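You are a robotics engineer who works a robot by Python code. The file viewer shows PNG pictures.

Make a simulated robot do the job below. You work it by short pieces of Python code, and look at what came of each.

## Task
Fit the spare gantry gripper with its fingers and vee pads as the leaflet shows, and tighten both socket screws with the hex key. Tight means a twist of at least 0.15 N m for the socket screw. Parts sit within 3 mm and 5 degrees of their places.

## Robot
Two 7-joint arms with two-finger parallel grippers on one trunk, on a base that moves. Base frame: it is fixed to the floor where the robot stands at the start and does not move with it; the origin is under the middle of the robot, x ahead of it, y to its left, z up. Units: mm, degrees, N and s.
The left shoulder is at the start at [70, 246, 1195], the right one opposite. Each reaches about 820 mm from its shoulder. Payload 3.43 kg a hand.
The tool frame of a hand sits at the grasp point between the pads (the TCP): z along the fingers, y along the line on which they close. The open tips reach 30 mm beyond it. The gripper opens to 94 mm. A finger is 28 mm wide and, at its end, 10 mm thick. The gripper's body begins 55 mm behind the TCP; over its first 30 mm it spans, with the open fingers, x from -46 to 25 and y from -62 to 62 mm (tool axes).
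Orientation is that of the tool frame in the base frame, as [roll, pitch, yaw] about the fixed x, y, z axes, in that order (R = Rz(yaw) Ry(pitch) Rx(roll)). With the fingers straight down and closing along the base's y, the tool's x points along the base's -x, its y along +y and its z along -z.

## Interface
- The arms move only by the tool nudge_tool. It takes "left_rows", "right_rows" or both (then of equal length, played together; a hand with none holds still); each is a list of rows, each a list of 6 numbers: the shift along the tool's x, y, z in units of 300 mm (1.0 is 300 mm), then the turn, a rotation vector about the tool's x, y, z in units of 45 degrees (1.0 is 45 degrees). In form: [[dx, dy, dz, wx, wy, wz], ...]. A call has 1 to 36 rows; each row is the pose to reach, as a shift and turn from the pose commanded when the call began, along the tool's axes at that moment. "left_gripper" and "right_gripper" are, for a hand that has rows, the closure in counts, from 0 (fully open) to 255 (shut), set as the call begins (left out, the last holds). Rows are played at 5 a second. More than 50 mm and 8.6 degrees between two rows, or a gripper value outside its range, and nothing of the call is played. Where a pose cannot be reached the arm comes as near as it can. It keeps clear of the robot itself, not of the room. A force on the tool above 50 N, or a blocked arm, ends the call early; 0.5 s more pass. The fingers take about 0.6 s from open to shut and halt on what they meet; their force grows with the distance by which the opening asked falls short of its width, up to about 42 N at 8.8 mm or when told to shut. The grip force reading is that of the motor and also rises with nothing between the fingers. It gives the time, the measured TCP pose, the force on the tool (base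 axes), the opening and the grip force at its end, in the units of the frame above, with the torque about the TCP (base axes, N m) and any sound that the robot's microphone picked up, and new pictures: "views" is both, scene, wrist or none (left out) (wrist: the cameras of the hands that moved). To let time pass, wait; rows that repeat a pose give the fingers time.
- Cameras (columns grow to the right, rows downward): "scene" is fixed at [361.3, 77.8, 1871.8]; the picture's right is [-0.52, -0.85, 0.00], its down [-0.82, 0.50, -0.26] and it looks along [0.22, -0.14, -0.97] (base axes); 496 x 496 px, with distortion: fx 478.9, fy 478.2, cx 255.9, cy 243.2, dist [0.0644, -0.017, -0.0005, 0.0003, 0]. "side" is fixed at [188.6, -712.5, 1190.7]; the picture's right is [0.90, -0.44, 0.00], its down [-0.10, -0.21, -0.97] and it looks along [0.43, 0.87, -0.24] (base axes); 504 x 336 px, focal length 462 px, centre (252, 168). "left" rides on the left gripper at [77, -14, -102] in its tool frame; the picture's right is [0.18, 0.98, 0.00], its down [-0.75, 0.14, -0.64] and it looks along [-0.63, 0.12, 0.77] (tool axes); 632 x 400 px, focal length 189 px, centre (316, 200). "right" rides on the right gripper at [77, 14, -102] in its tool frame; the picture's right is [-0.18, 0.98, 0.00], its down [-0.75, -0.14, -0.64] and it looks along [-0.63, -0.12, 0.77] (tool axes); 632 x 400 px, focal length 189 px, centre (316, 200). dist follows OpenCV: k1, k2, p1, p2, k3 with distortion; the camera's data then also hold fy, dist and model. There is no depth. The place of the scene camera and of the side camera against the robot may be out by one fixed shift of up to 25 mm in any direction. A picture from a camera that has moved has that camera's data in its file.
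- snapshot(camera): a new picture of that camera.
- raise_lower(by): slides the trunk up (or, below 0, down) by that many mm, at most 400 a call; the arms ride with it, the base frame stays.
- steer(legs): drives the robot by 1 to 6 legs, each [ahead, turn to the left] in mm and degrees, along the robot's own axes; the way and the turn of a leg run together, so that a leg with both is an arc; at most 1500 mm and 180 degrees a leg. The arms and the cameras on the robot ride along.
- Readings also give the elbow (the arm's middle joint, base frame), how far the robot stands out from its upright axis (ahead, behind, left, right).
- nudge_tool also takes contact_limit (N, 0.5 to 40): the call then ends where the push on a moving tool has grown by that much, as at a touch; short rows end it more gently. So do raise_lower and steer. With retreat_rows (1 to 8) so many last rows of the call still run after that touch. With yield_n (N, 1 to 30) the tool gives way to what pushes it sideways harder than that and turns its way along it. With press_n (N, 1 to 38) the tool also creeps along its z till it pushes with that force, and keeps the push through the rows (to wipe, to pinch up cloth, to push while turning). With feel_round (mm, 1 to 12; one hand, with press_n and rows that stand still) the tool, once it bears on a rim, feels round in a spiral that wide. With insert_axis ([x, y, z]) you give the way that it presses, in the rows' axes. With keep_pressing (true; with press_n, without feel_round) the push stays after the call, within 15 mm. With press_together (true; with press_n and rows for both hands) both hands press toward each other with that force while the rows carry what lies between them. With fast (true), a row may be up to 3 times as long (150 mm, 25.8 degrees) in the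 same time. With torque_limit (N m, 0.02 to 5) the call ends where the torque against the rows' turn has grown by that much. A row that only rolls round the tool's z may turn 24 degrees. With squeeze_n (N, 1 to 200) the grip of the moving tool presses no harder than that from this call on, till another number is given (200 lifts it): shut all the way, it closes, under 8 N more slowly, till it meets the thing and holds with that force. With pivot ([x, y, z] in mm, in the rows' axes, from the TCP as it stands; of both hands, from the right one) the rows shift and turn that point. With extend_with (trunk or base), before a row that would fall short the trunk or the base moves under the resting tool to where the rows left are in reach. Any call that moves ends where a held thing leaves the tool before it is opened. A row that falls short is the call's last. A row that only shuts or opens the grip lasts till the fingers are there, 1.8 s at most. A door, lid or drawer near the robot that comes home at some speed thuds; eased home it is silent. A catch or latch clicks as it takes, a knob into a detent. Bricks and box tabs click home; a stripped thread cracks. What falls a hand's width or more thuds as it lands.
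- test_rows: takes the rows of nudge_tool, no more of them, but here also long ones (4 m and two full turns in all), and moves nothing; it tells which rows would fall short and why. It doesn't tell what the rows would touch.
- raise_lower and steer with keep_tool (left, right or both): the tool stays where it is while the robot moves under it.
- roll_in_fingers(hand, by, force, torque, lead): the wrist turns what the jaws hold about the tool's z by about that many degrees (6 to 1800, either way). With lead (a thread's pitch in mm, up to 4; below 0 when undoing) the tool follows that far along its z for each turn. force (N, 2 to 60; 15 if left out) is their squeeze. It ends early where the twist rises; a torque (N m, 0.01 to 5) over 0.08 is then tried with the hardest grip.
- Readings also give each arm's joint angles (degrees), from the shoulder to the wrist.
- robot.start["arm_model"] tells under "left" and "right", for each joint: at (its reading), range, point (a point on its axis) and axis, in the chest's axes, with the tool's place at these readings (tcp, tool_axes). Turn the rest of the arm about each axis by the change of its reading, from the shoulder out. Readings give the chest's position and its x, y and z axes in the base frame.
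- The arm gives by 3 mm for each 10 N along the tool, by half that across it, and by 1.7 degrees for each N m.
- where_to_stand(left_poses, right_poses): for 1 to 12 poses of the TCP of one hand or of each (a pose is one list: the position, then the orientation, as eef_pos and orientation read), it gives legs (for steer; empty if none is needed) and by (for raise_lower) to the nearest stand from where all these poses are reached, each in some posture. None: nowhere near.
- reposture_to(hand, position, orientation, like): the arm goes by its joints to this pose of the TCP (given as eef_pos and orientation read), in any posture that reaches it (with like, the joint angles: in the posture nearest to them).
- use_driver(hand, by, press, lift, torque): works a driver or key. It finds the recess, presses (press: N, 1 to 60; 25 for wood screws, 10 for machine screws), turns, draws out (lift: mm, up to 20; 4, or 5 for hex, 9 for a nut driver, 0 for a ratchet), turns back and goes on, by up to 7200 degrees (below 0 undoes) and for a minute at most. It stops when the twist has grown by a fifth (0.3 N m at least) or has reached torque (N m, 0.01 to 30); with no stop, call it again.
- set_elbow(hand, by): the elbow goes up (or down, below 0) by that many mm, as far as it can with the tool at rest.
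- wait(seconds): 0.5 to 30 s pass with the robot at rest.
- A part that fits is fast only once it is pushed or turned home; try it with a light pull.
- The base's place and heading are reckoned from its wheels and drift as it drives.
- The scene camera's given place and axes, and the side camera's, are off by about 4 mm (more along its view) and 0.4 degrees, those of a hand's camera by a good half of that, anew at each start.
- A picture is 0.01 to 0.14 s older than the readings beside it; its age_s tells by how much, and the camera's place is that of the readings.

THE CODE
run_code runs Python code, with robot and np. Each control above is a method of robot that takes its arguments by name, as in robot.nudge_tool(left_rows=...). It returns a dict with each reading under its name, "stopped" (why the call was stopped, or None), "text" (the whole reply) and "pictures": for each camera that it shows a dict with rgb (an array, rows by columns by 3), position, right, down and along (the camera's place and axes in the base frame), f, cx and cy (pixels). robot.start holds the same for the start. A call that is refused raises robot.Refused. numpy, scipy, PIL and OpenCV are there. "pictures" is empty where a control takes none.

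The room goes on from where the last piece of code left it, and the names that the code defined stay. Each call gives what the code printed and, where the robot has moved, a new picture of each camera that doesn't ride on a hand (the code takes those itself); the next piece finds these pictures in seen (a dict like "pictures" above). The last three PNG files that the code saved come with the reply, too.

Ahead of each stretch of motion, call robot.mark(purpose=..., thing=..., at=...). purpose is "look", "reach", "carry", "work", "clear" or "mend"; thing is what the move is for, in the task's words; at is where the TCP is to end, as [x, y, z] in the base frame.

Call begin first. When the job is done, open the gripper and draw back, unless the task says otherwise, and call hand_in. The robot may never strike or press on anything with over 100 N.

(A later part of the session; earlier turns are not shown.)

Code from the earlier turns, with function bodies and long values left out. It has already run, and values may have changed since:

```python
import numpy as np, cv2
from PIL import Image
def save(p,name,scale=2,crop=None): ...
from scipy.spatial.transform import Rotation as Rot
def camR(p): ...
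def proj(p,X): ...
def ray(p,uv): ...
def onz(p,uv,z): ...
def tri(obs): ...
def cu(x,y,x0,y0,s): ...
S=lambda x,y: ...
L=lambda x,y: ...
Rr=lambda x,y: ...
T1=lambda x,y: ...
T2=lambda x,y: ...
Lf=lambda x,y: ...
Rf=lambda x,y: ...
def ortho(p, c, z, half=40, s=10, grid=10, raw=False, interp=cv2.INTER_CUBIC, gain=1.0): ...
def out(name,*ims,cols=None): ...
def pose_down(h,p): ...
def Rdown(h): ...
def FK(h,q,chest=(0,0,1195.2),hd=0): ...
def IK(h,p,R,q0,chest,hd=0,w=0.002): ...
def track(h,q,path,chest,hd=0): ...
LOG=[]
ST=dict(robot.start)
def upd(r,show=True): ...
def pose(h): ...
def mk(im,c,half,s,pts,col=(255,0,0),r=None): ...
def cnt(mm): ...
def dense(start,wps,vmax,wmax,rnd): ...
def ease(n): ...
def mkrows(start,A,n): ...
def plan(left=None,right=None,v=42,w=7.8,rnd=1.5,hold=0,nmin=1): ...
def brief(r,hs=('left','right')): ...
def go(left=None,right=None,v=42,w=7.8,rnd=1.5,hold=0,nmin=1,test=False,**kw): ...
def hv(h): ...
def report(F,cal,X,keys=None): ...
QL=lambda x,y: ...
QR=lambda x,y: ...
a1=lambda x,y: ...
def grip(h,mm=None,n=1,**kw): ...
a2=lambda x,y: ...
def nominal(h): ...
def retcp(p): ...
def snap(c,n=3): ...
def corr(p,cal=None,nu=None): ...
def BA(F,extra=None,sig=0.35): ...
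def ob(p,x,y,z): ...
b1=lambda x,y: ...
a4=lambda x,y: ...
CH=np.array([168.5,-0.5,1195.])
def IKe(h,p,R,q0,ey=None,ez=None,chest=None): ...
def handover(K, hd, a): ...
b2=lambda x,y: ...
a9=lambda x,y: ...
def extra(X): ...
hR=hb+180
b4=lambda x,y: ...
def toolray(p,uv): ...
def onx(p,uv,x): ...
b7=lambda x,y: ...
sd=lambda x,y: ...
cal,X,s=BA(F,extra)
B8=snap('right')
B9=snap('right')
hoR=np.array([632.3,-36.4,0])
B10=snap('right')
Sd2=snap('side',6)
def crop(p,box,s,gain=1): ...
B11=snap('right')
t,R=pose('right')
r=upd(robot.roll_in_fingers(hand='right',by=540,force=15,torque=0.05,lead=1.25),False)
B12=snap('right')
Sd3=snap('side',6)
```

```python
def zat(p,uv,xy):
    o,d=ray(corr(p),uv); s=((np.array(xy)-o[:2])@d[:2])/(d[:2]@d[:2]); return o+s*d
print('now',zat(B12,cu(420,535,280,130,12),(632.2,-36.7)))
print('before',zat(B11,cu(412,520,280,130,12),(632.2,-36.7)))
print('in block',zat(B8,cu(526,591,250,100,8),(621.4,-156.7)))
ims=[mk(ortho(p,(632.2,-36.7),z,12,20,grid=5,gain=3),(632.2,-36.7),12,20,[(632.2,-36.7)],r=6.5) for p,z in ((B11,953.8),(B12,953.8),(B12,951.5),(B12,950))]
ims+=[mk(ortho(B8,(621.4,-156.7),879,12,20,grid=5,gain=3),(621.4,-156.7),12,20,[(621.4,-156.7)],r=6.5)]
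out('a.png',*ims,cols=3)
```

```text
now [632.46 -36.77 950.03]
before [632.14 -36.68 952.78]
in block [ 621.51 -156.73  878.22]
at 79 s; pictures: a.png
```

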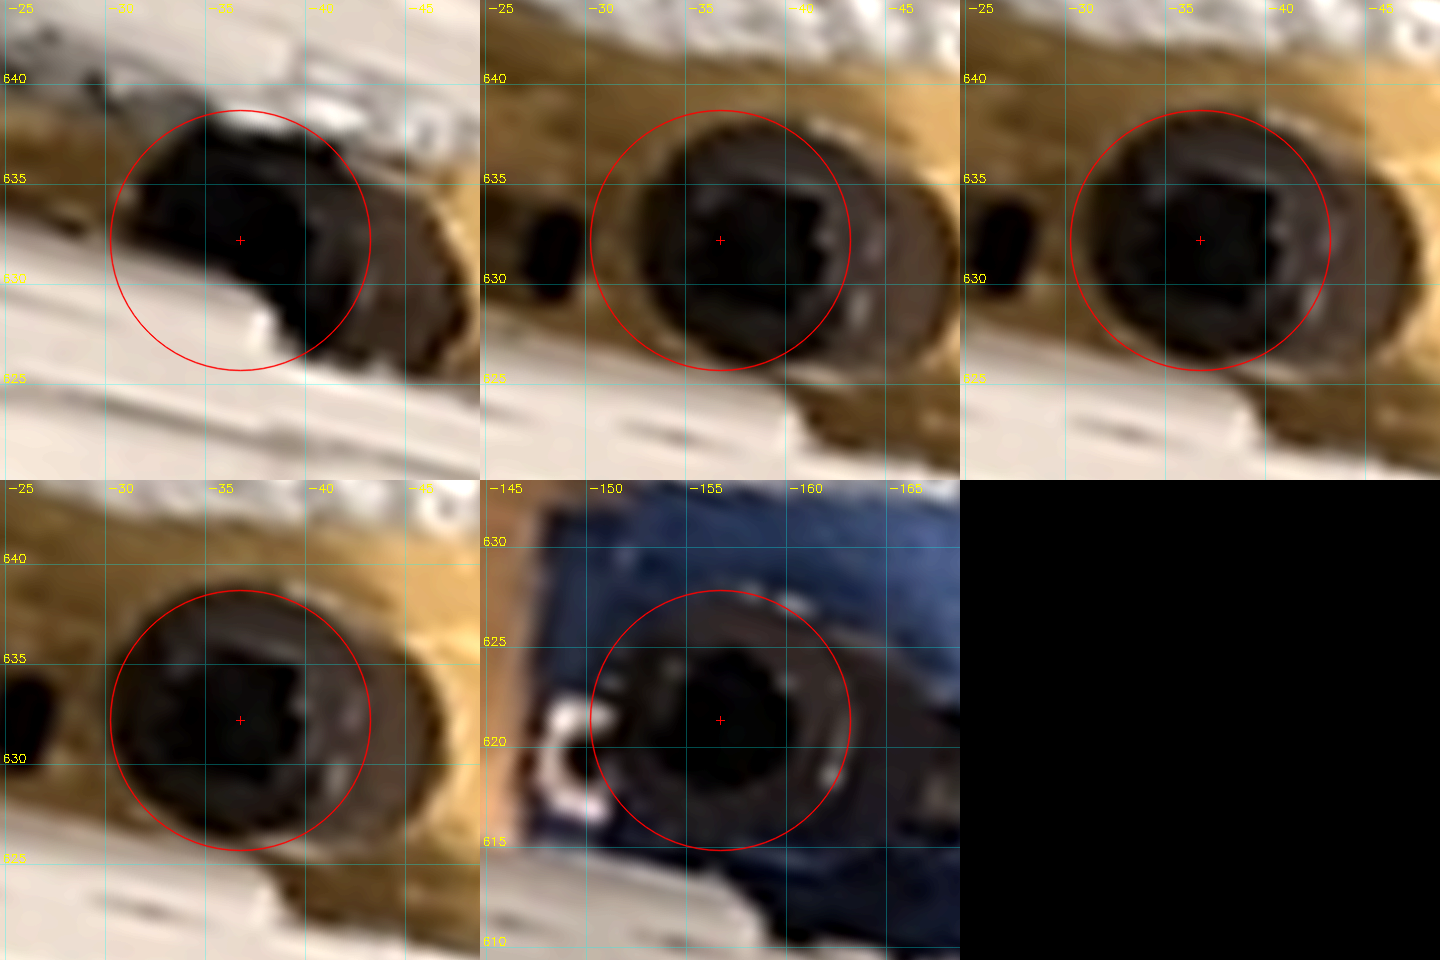

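```python
robot.mark(purpose='reach',thing='second socket screw',at=[618,-197,903])
t,R=pose('right'); sB=np.array([617.8,-196.6,0])
r=go(right=[(t+[0,0,28],Rdown(hR)),(np.array([624,-130,995.]),Rdown(hR)),(sB+[0,3,945],Rdown(hR)),(sB+[0,0,918],Rdown(hR))],v=38,rnd=1.0)
r=go(right=[(sB+[0,0,902.5],Rdown(hR))],v=10)
B13=snap('right'); out('a.png',mk(ortho(B13,sB,878.6,12,30,grid=5,gain=3),sB,12,30,[sB],r=6.5),crop(B13,(280,130,350,200),10,2))
```

```text
t 80.7 stopped None
  right [618.2, -197.6, 918.7] [179.9, 0.0, -95.0] F [-0.9, 0.1, -1.1] T [0.04, 0.01, 0.0] open 21.2 grip 0.0 
     q [103.7, 50.7, 60.4, 113.8, -65.8, -82.2, -0.9] elbow [440.3, -455.5, 1226.5]
  >> right joints allow a turn about the tool's z of: [260.0, -170.0]
t 81.9 stopped None
  right [618.5, -196.0, 901.6] [179.9, 0.0, -95.0] F [0.4, -0.7, 0.0] T [-0.01, 0.0, 0.01] open 21.2 grip 0.0 
     q [102.0, 49.7, 59.6, 113.0, -68.2, -79.9, -1.1] elbow [442.6, -452.6, 1220.6]
  >> right joints allow a turn about the tool's z of: [260.0, -170.0]
at 82 s; pictures: scene, side, a.png
```

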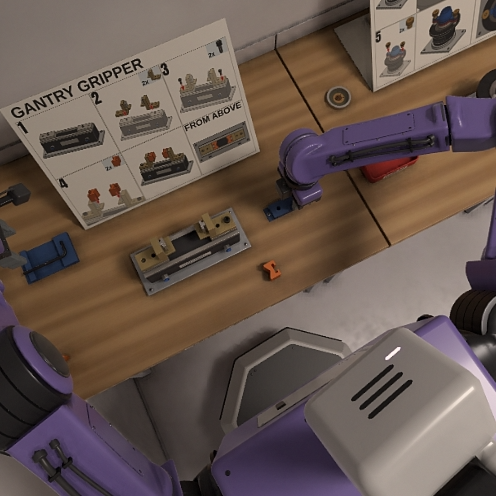

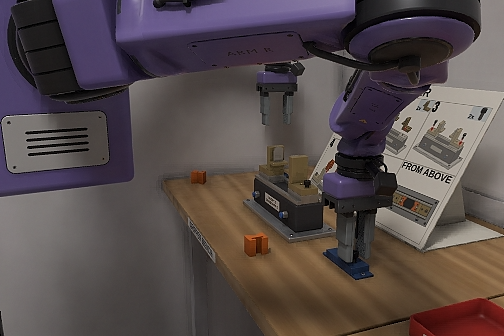

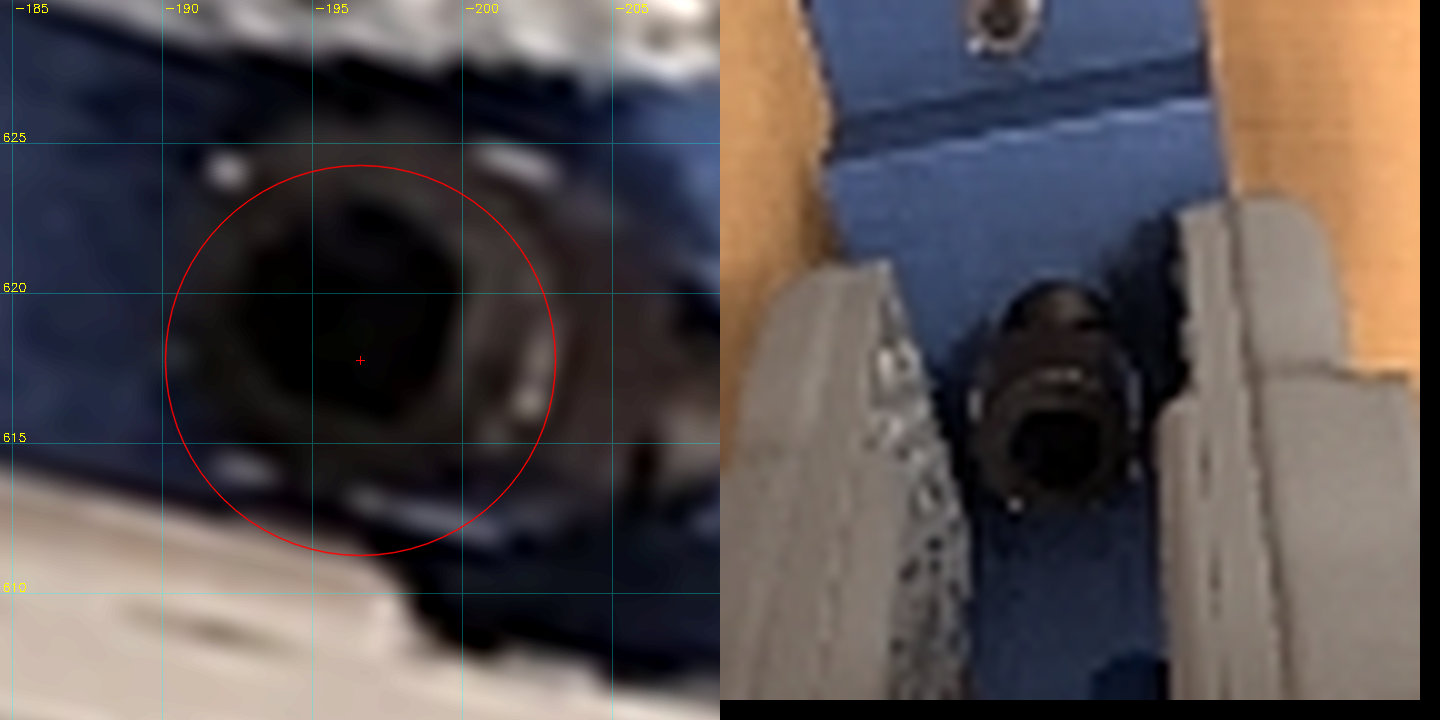

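```python
print(onz(corr(B13),cu(1000-720,15,280,130,10),X['tabscrew'][2]),X['tabscrew'],ST['robot x, y, heading'],ST['chest position'])
r=grip('right'); B14=snap('right')
robot.mark(purpose='carry',thing='second socket screw',at=[647,143,977])
t,R=pose('right'); hoL=np.array([647.,142.9,0])
wr=[(t+[0,0,40],R),(np.array([624,-110,1058.]),Rdown(hR)),(hoL+[-2,-8,1062],Rdown(hR-10)),(hoL+[0,0,1030],Rdown(hR-10)),(hoL+[0,0,1003],Rdown(hR-10))]
k=plan(right=wr,v=42,rnd=1.0)
for row in k['right_rows']: print((t+R@np.array(row[:3])*300).round(),end=' ')
go(right=wr,rnd=1.0,test=True)
```

```text
[ 617.35 -221.01  852.79] [ 615.74 -220.73  852.79] [167.4, -3.5, -0.0] [169.6, -0.2, 1192.1]
t 82.4 stopped None
  right [618.6, -196.0, 901.4] [179.9, 0.0, -95.0] F [0.0, 0.6, -0.7] T [-0.04, 0.01, 0.03] open 12.0 grip 42.0 
     q [102.0, 49.7, 59.5, 112.9, -68.2, -79.9, -1.1] elbow [442.6, -452.6, 1220.6]
  >> right joints allow a turn about the tool's z of: [260.0, -170.0]
[ 619. -196.  912.] [ 619. -193.  941.] [ 620. -171.  975.] [ 622. -147. 1008.] [ 623. -123. 1041.] [ 626.  -91. 1058.] [ 629.  -50. 1059.] [ 633.   -9. 1060.] [ 636.   32. 1060.] [ 640.   72. 1061.] [ 643.  113. 1062.] [ 646.  139. 1043.] [ 647.  143. 1013.] [ 647.  143. 1003.] 14 every row is in reach
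at 82 s; pictures: scene, side
```

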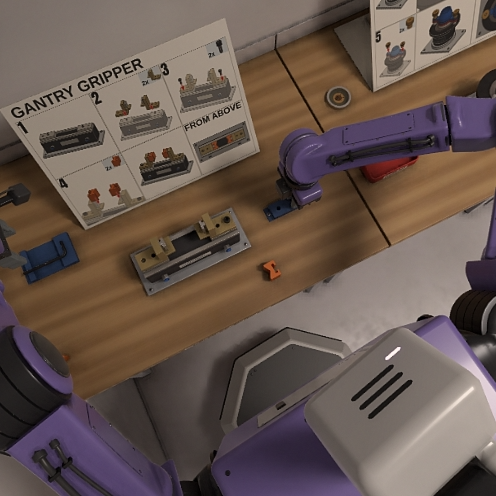

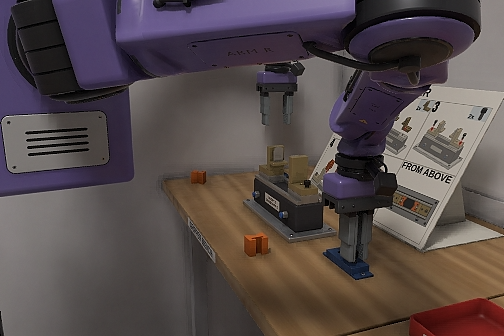

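```python
r=go(right=wr,rnd=1.0)
B15=snap('right'); Sd4=snap('side',6)
out('a.png',crop(B14,(280,130,350,200),12,2),crop(B15,(280,130,350,200),12,2)); out('b.png',crop(Sd4,(240,120,310,190),12,1.5),crop(B15,(240,70,400,230),5,1.5))
```

```text
t 85.9 stopped None
  right [643.8, 142.7, 1003.5] [-179.9, -0.1, -104.6] F [-0.8, 0.7, -1.3] T [-0.01, 0.0, -0.01] open 12.0 grip 41.8 
     q [105.6, -12.8, 69.5, 63.5, -38.1, -91.3, 21.9] elbow [506.7, -155.9, 1261.5]
  >> right joints allow a turn about the tool's z of: [100.0, -210.0]
at 86 s; pictures: scene, side, a.png, b.png
```

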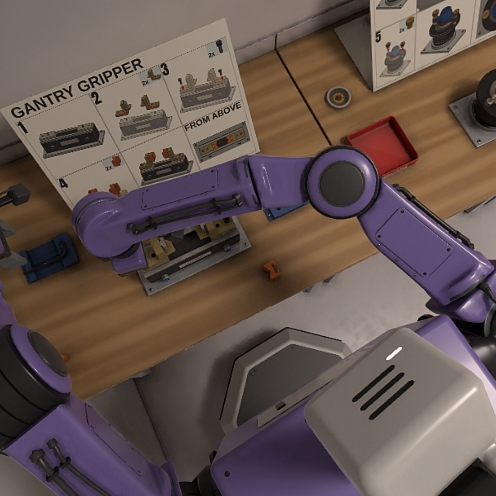

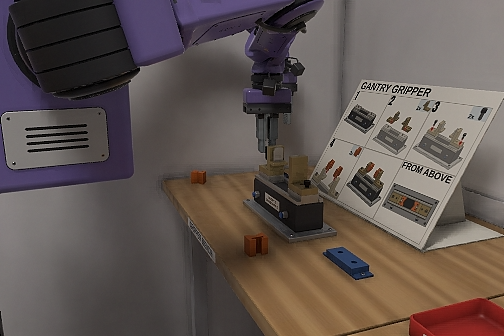

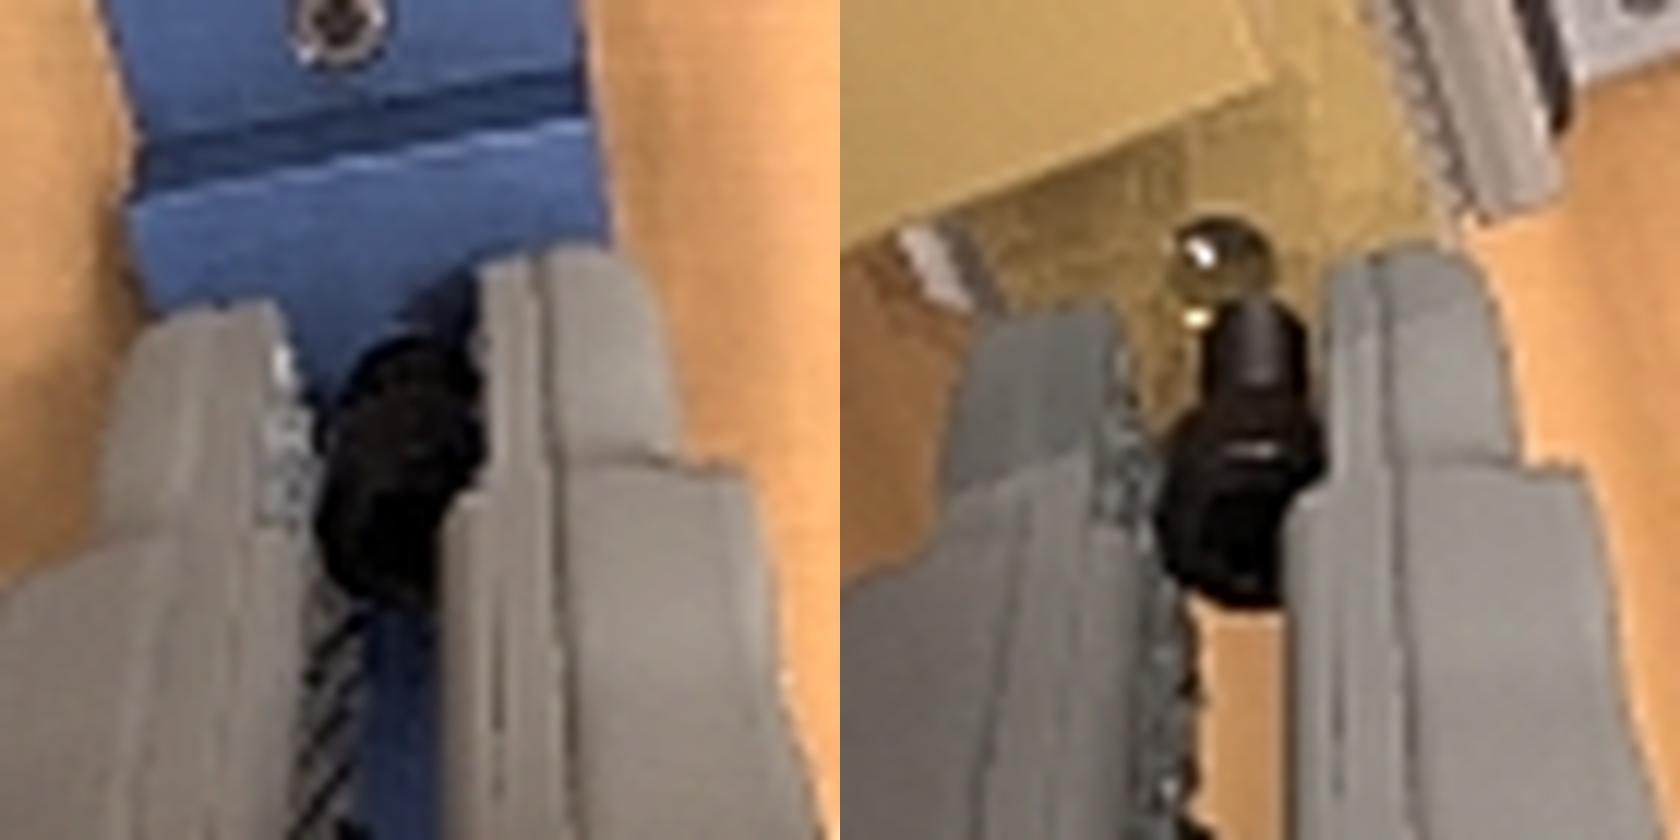

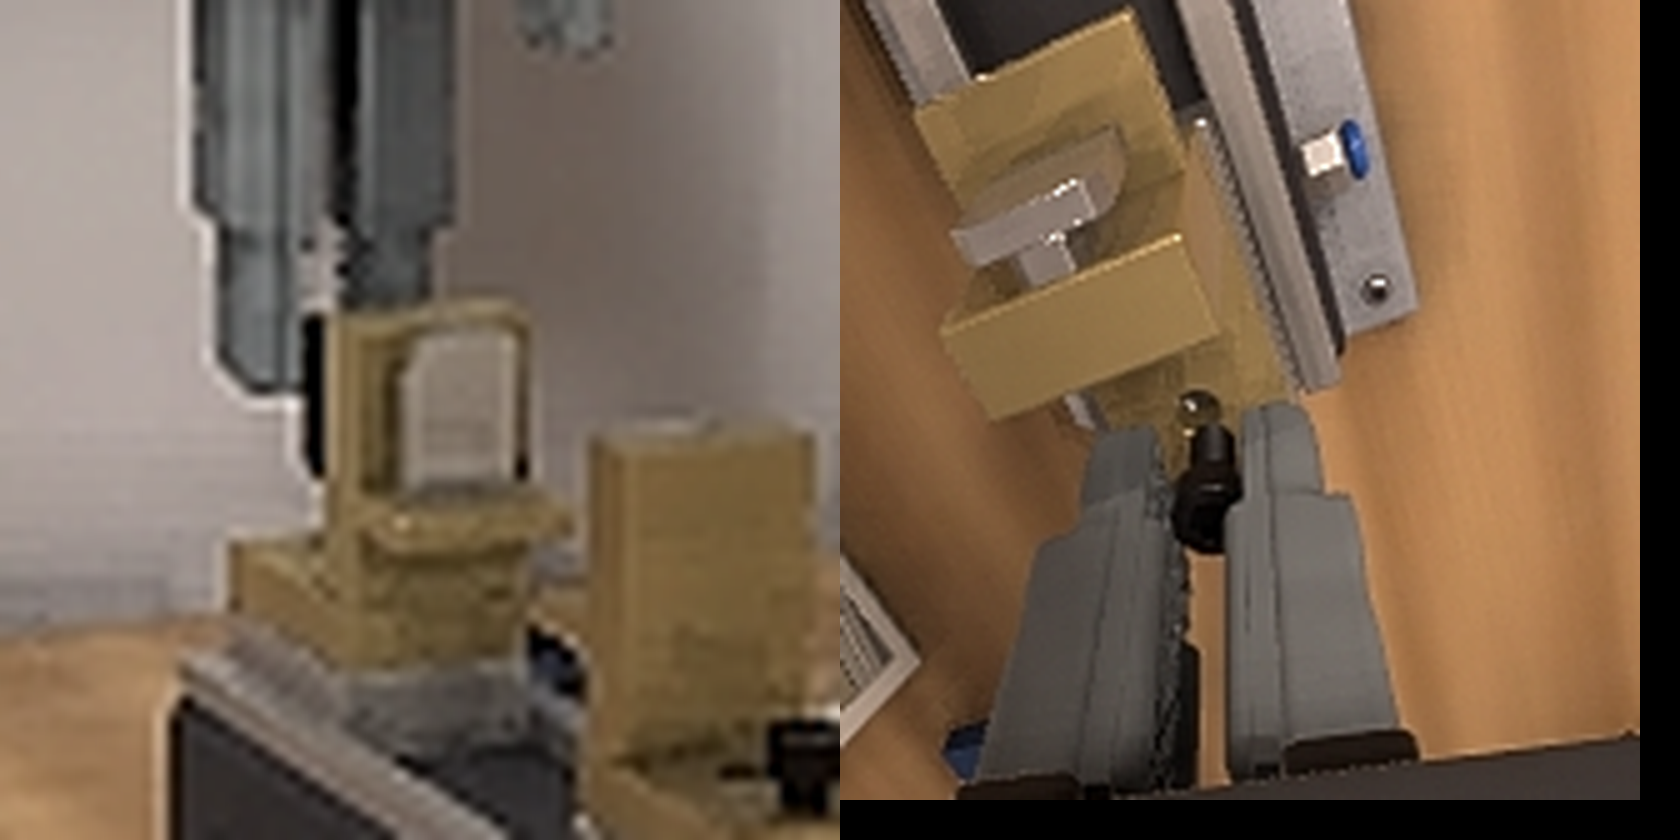

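```python
print('hole',onz(corr(B15),cu(1221-840,268,280,130,12),940),'bolt2',onz(corr(B15),cu(1377-840,289,240,70,5),858.8),X['bolt2'])
t,R=B15['tcp']
tipz=t[2]-(901.4-851)
out('a.png',mk(ortho(B15,(647,143),940,12,30,grid=5,gain=2),(647,143),12,30,[(647,143)],r=4.5),mk(ortho(B15,t,tipz,12,30,grid=5,gain=2),t,12,30,[t+R@[0,0,50.4]],r=4))
t,R=B10['tcp']
out('b.png',mk(ortho(B10,(632.3,-36.4),940,12,30,grid=5,gain=2),(632.3,-36.4),12,30,[(632.3,-36.4)],r=4.5),mk(ortho(B10,t,t[2]-51.8,12,30,grid=5,gain=2),t,12,30,[t+R@[0,0,51.8]],r=4))
```

```text
hole [647.23 141.76 940.  ] bolt2 [609.4  165.16 858.8 ] [608.46 166.01 858.66]
at 86 s; pictures: a.png, b.png
```

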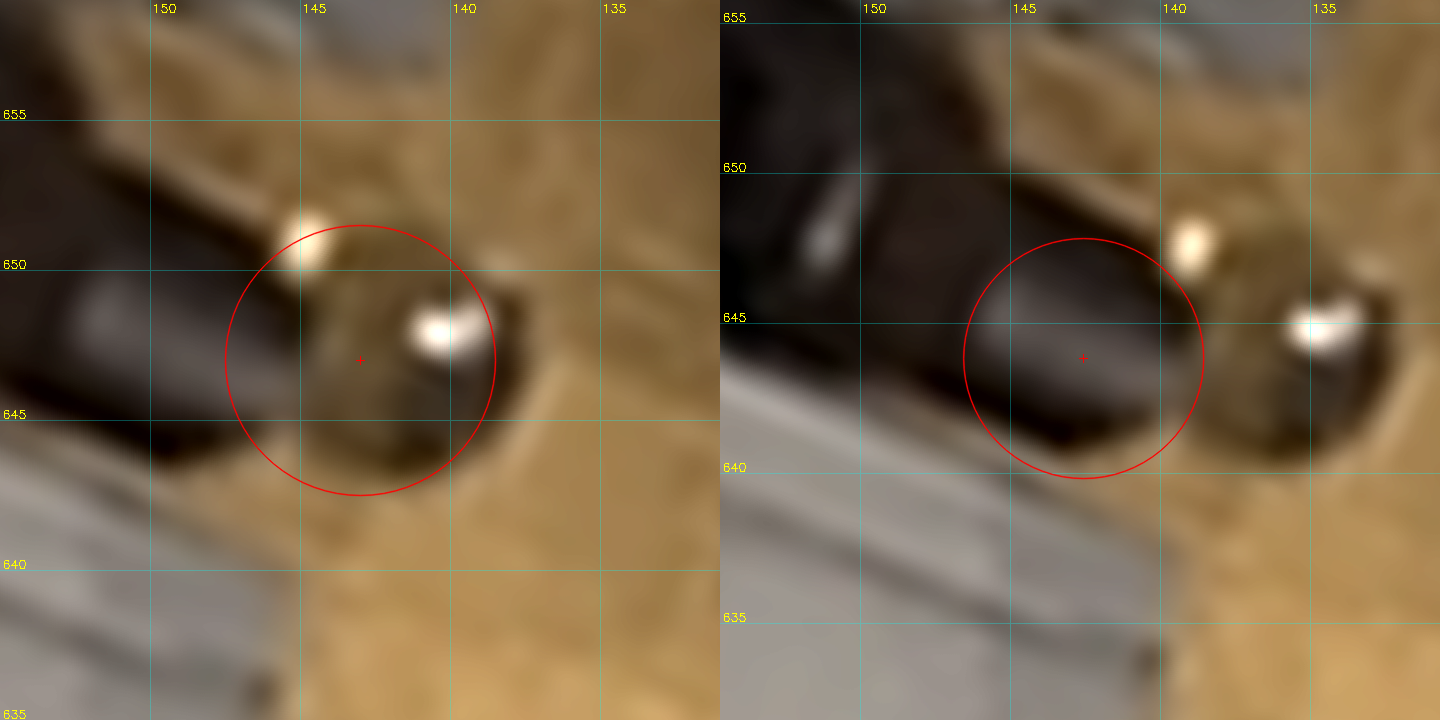

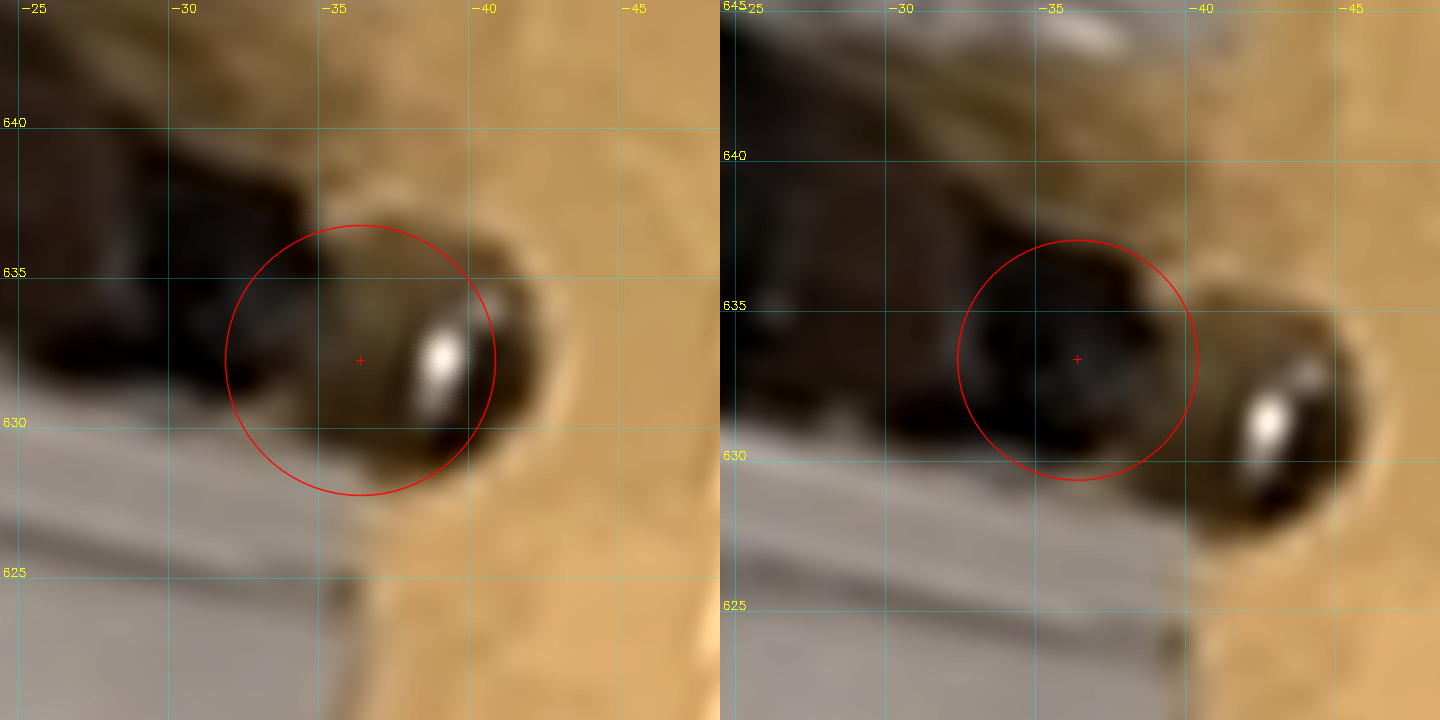

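```python
hL2=hR-10; tS=np.array([647.2,142.6,0])
r=go(right=[(tS+[0,0,995],Rdown(hL2))],v=5)
t,R=pose('right'); e=(t+R@[0,0,50]-tS)[:2]; print(e)
```

```text
t 87.0 stopped None
  right [648.0, 142.1, 993.8] [-179.7, 0.3, -104.9] F [0.1, 0.3, -0.3] T [-0.05, -0.02, 0.0] open 12.0 grip 41.5 
     q [104.7, -12.9, 68.7, 62.9, -39.1, -89.8, 21.3] elbow [507.0, -157.7, 1253.2]
  >> right joints allow a turn about the tool's z of: [100.0, -210.0]
[ 1.12 -0.31]
at 87 s; pictures: scene, side
```

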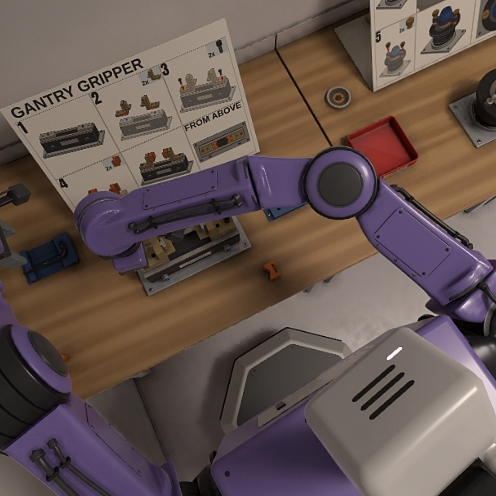

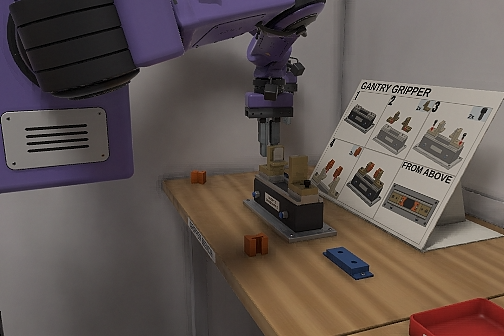

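```python
r=go(right=[(tS+[0.1,0,991.5],Rdown(hL2)),(tS+[0.2,0,971],Rdown(hL2))],v=3.5,rnd=0.3,contact_limit=5)
B16=snap('right'); out('a.png',crop(B16,(280,130,350,200),12,2))
```

```text
t 89.5 stopped stopped in row 9 (right hand): the force on the tool changed by as much as was asked; the commanded pose now lies on the row's line, as far along as the tool got
  right [646.9, 144.4, 975.1] [-179.8, -0.2, -105.0] F [-0.1, -0.2, 0.5] T [-0.03, -0.01, 0.04] open 12.0 grip 41.9 
     q [103.0, -14.1, 67.0, 61.8, -40.0, -88.2, 20.5] elbow [508.7, -150.2, 1243.4]
  >> right joints allow a turn about the tool's z of: [100.0, -210.0]
  >> stopped in row 9 (right hand): the force on the tool changed by as much as was asked; the commanded pose now lies on the row's line, as far along as the tool got
at 89 s; pictures: scene, side, a.png
```

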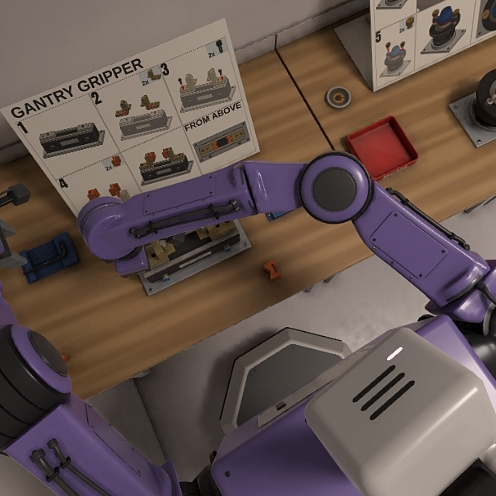

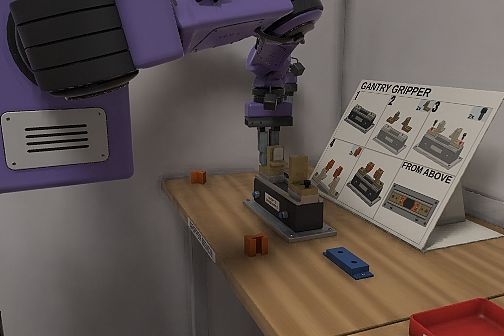

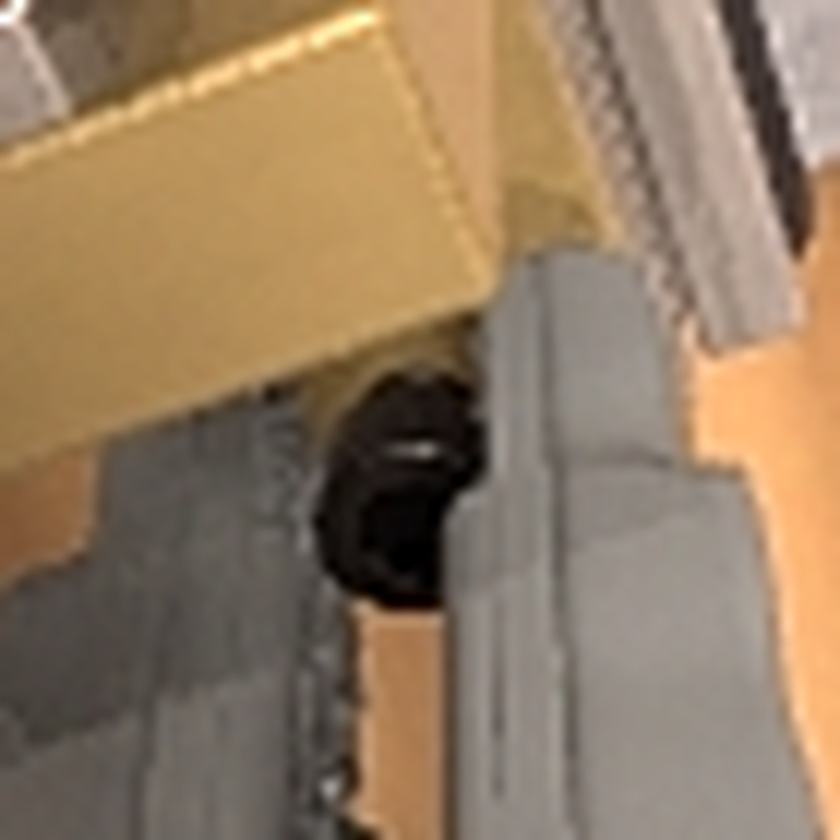

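```python
robot.mark(purpose='work',thing='second socket screw',at=[647,144,973])
r=upd(robot.roll_in_fingers(hand='right',by=480,force=15,torque=0.05,lead=1.25),False); brief(r,['right'])
B17=snap('right'); Sd5=snap('side',6); out('a.png',crop(B17,(280,130,350,200),12,2),crop(Sd5,(240,120,310,190),12,1.5))
```

```text
t 139.2 stopped the twist at the wrist rose to the torque asked for
  right [647.1, 143.0, 972.6] [179.7, 0.8, -27.6] F [-0.8, 0.3, 1.0] T [0.04, 0.02, 0.03] open 20.6 grip 0.1 
     q [98.7, -12.5, 72.2, 61.3, -44.2, -92.5, -54.6] elbow [511.0, -157.8, 1227.1]
  >> fingers rolled: 472.0
  >> strokes: 9
  >> stopped: the twist at the wrist rose to the torque asked for
at 139 s; pictures: scene, side, a.png
```

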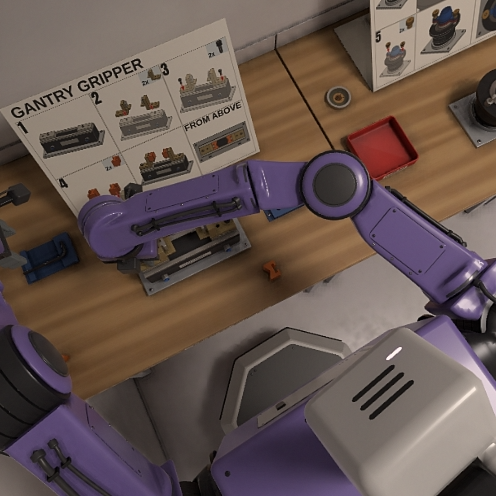

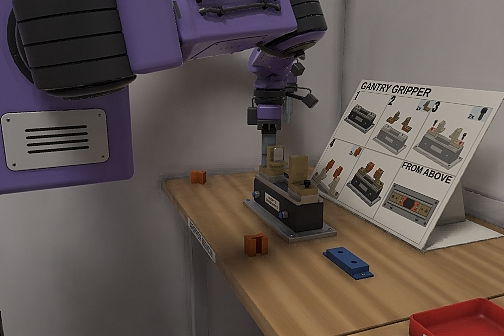

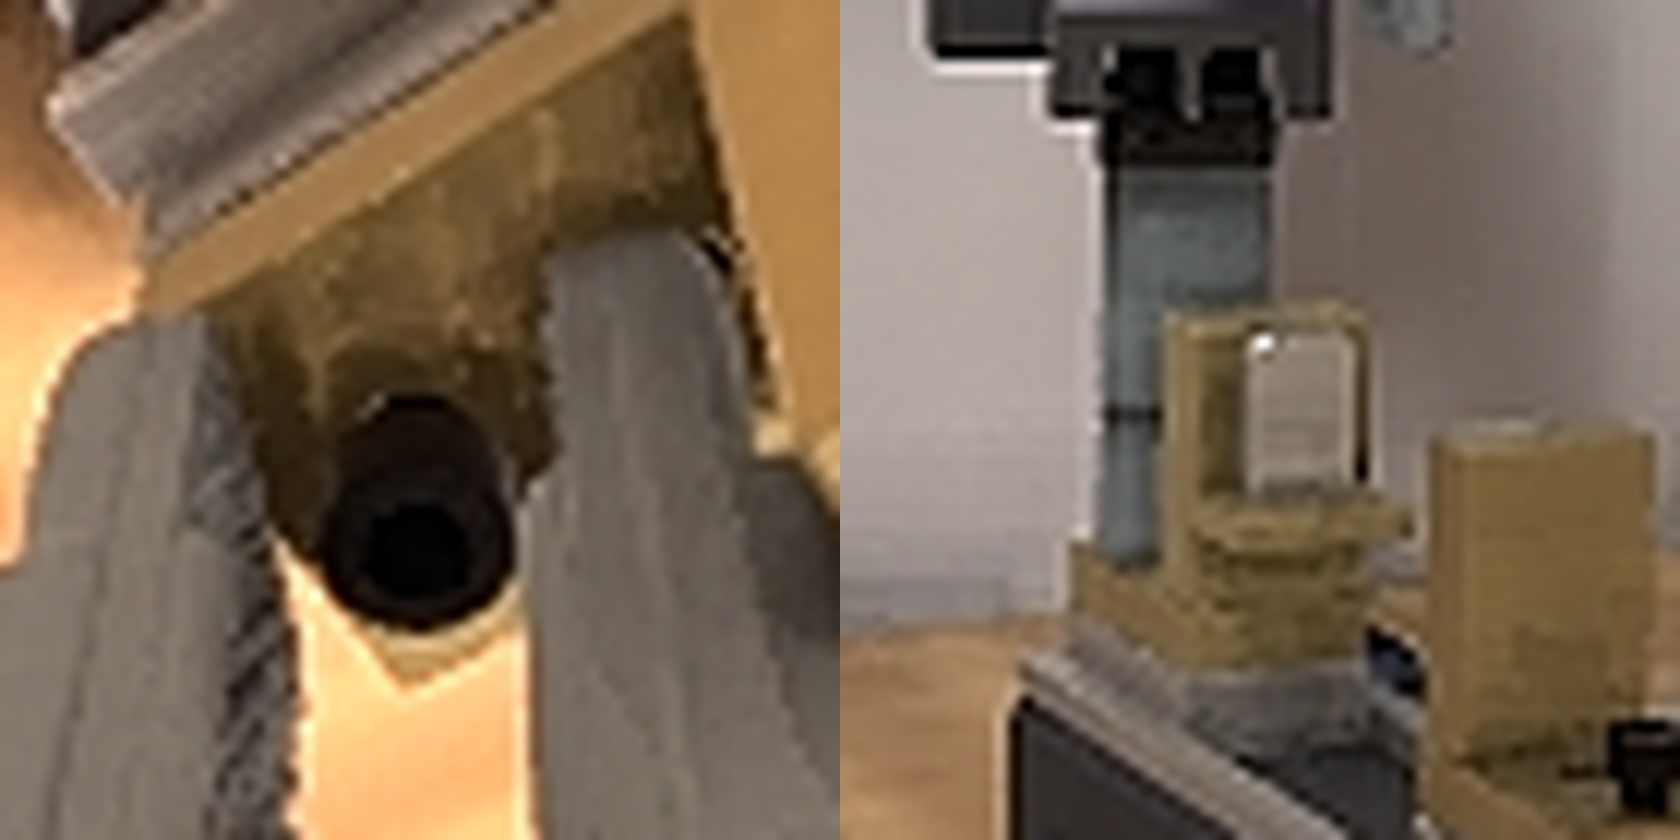

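```python
print(LOG[-1])
print('now',zat(B17,cu(420,549,280,130,12),(647.3,143)))
print('before',zat(B16,cu(408,530,280,130,12),(647.3,143)))
A11=snap('left')
save(A11,'a.png',8,(260,40,360,160))
out('b.png',ortho(A11,(785,320),865,(35,65),14,gain=2))
```

```text
time: 139.2
left_eef_pos: [767.8, 326.3, 1031.2]
left_orientation: [179.6, 0.0, -95.2]
left_wrist_force: [-0.1, -0.5, -1.2]
left_mean force: [-0.23, 0.38, 0.11]
left_torque: [0.0, 0.01, -0.01]
left_opening: 50.2
left_grip_force: 0.1
left_joint angles: [132.5, 5.0, -7.6, 73.5, 21.6, -69.4, 93.9]
left_elbow: [471.8, 273.5, 1367.9]
right_eef_pos: [647.1, 143.0, 972.6]
right_orientation: [179.7, 0.8, -27.6]
right_wrist_force: [-0.8, 0.3, 1.0]
right_mean force: [0.22, -0.12, 0.31]
right_torque: [0.04, 0.02, 0.03]
right_opening: 20.6
right_grip_force: 0.1
right_joint angles: [98.7, -12.5, 72.2, 61.3, -44.2, -92.5, -54.6]
right_elbow: [511.0, -157.8, 1227.1]
trunk travel left (down, up): [-774.0, 66.0]
robot x, y, heading: [167.4, -3.5, -0.0]
stands out: [649.0, 272.0, 379.0, 311.0]
chest position: [169.3, -0.7, 1194.6]
chest axes: [[1.0, -0.0027, -0.0001], [0.0027, 1.0, -0.0001], [0.0001, 0.0001, 1.0]]
fingers rolled: 472.0
strokes: 9
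stopped: the twist at the wrist rose to the torque asked for
now [647.14 142.8  951.42]
before [647.24 143.03 952.62]
at 139 s; pictures: a.png, b.png
```

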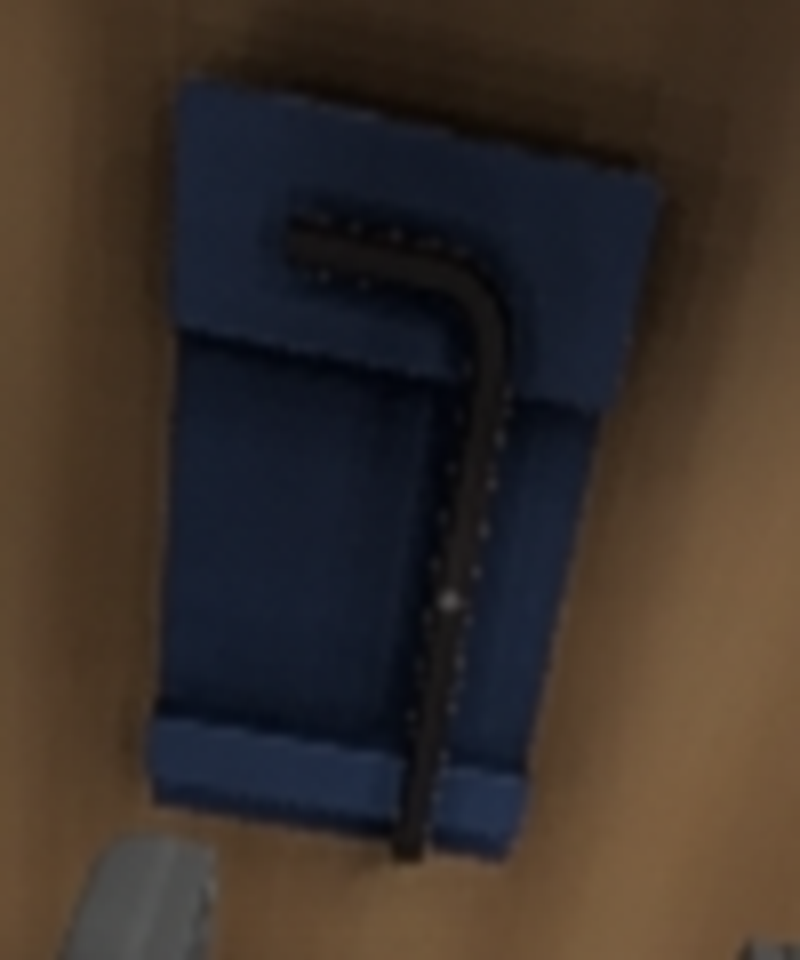

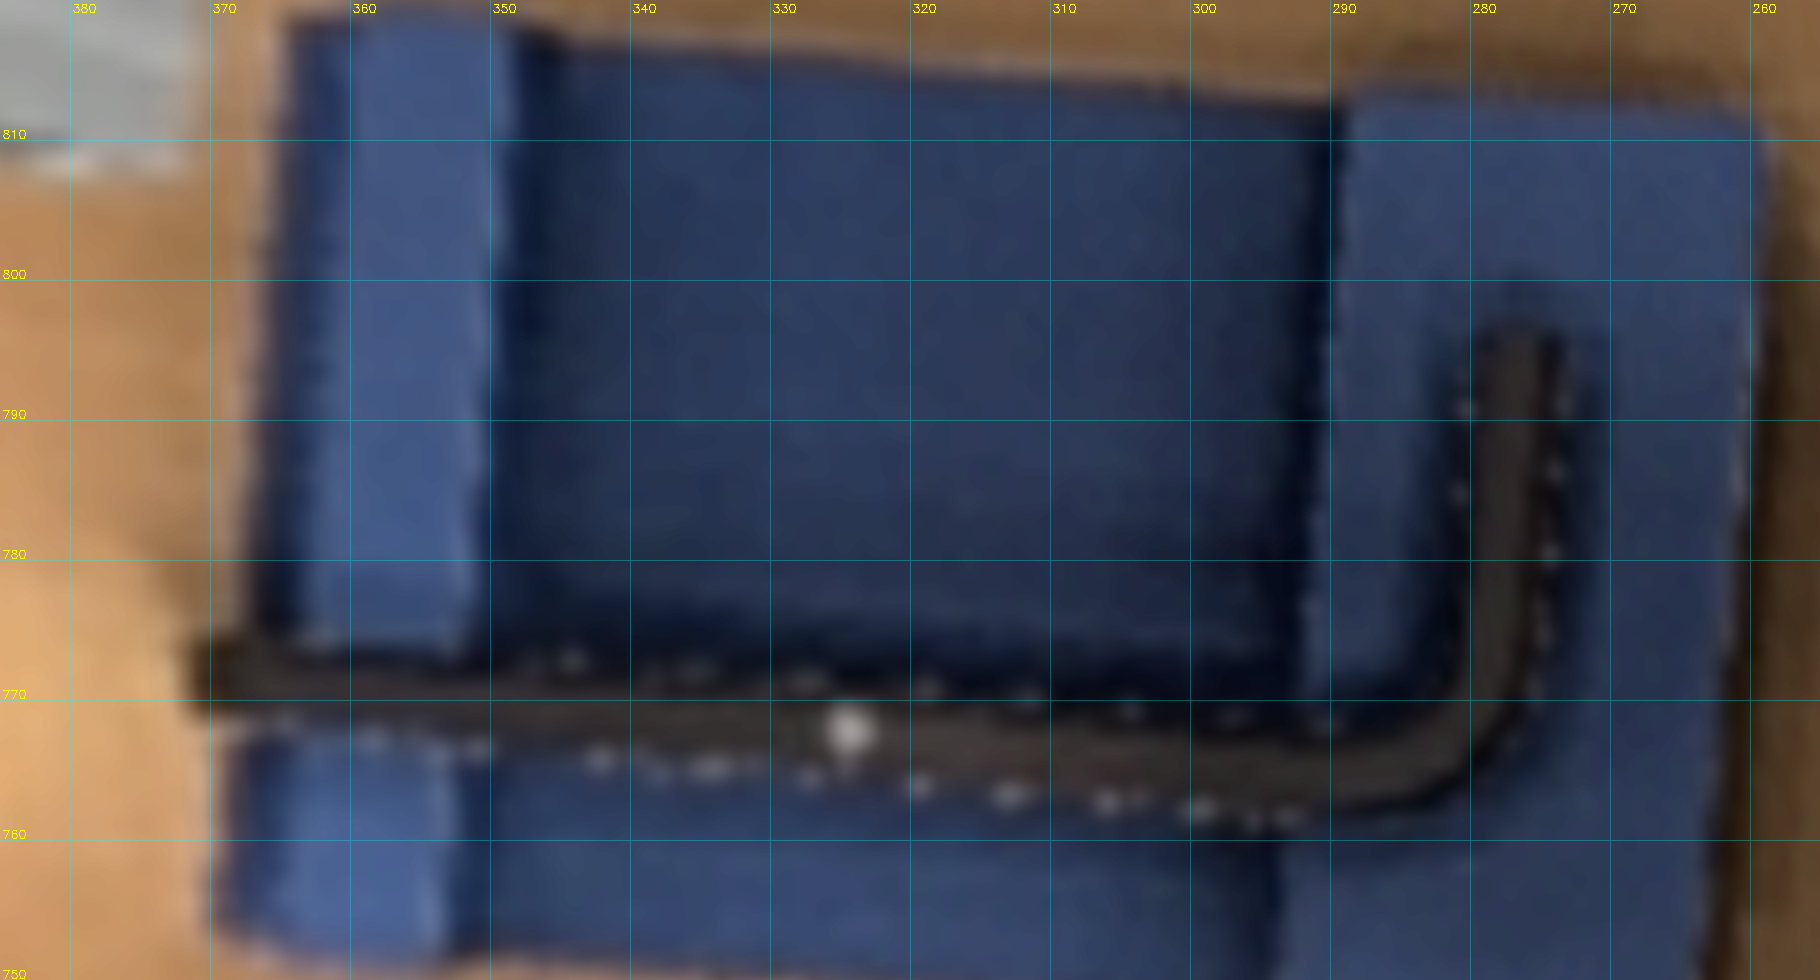

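```python
def handover(K,hd,a):
    k=hv(hd)*np.cos(np.radians(a))+[0,0,-np.sin(np.radians(a))]
    n=-hv(hd)*np.sin(np.radians(a))+[0,0,-np.cos(np.radians(a))]
    s=hv(hd-90)
    RL=np.stack([-k,np.cross(n,-k),n],1); RR=np.stack([s,np.cross(k,s),k],1)
    return (K-25*n,RL),(K-52*k,RR),k,n,s
KH=np.array([630,150,1090.])
(plH,RLH),(prH,RRH),kH,nH,sH=handover(KH,85,45)
qr=np.array(ST['right_joint angles'])
print(IKe('left',plH,RLH,np.array([140,15,10,100,50,-70,80.]),ey=290))
t,R=pose('right')
wr=[(t+[0,2,60],R),(prH-85*kH,RRH)]
track('right',qr,wr+[(prH,RRH),(np.array([647,143,1050.]),Rdown(355)),(np.array([632,-37,1050.]),Rdown(355))],CH)
gK=np.array([768.1,333,0]); hK=265.2
wl=[(gK+[0,0,920],Rdown(hK))]
go(left=wl,right=wr,rnd=1.0,test=True)
k=plan(left=wl,right=wr,rnd=1.0)
for row in k['right_rows']:
    Rr_=R@Rot.from_rotvec(np.radians(np.array(row[3:])*45)).as_matrix()
    print((t+R@np.array(row[:3])*300+Rr_[:,2]*30).round(),end=' ')
```

```text
(array([156.97,   8.32,  -4.16, 109.22,  64.21, -76.95,  75.31]), np.float64(4.827601304874089e-05), array([ 377.57,  290.01, 1446.89]))
right [ 647.  145. 1033.] err 0.0 q [104. -12.  76.  61. -38. -99. -52.] elbow [ 509. -158. 1257.]
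right [ 622.   53. 1187.] err 0.0 q [ 98.  34. 102. 106. -51. -70. -83.] elbow [ 492. -383. 1235.]
right [ 627.  113. 1127.] err 0.0 q [ 93.  24.  97. 101. -62. -62. -83.] elbow [ 514. -337. 1214.]
right [ 647.  143. 1050.] err 0.0 q [ 104.  -11.   80.   62.  -40. -104.  -72.] elbow [ 511. -164. 1256.]
right [ 632.  -37. 1050.] err 0.0 q [ 107.   26.   78.  100.  -44. -101.  -72.] elbow [ 502. -345. 1270.]
10 every row is in reach
[647. 143. 953.] [647. 144. 984.] [ 645.  139. 1016.] [ 642.  129. 1040.] [ 639.  118. 1064.] [ 635.  108. 1089.] [ 632.   97. 1114.] [ 628.   86. 1140.] [ 624.   77. 1159.] [ 623.   75. 1166.]
at 139 s; pictures: scene, side
```

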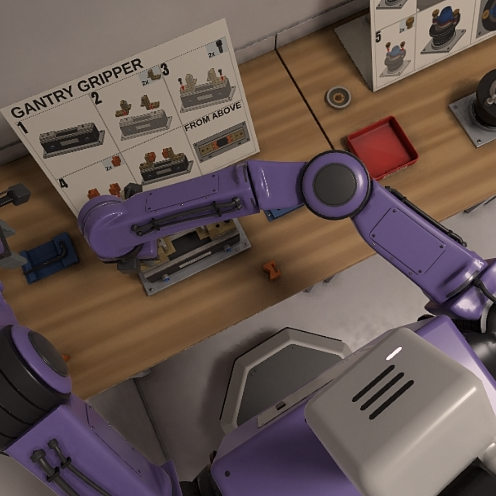

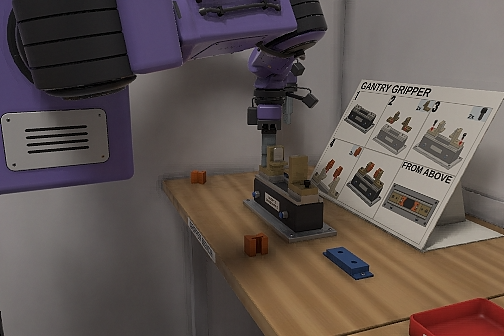

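```python
t,R=pose('right')
wr=[(t+[0,2,72],R),(prH-80*kH,RRH)]
robot.mark(purpose='reach',thing='hex key',at=[768,333,887])
r=go(left=wl,right=wr,rnd=1.0,left_gripper=cnt(22))
print(r['stands out'])
A12=snap('left'); save(A12,'a.png',6,(230,30,390,210))
```

```text
t 142.0 stopped None
  left [768.2, 332.9, 918.5] [180.0, -0.2, -94.8] F [0.9, -0.4, 0.2] T [0.0, -0.02, 0.03] open 22.0 grip 0.1 
     q [119.2, 6.3, -7.2, 71.0, 19.6, -56.1, 88.2] elbow [503.3, 279.0, 1309.0]
  right [623.5, 58.0, 1183.5] [-135.2, -0.2, -4.7] F [0.3, 0.7, 0.5] T [0.01, -0.01, 0.03] open 20.6 grip 0.1 
     q [98.1, 33.0, 100.9, 105.2, -50.8, -69.1, -84.1] elbow [493.0, -384.9, 1236.8]
  >> left joints allow a turn about the tool's z of: [300.0, -100.0]
  >> right joints allow a turn about the tool's z of: [340.0, -100.0]
[651.0, 272.0, 386.0, 446.0]
at 142 s; pictures: scene, side, a.png
```

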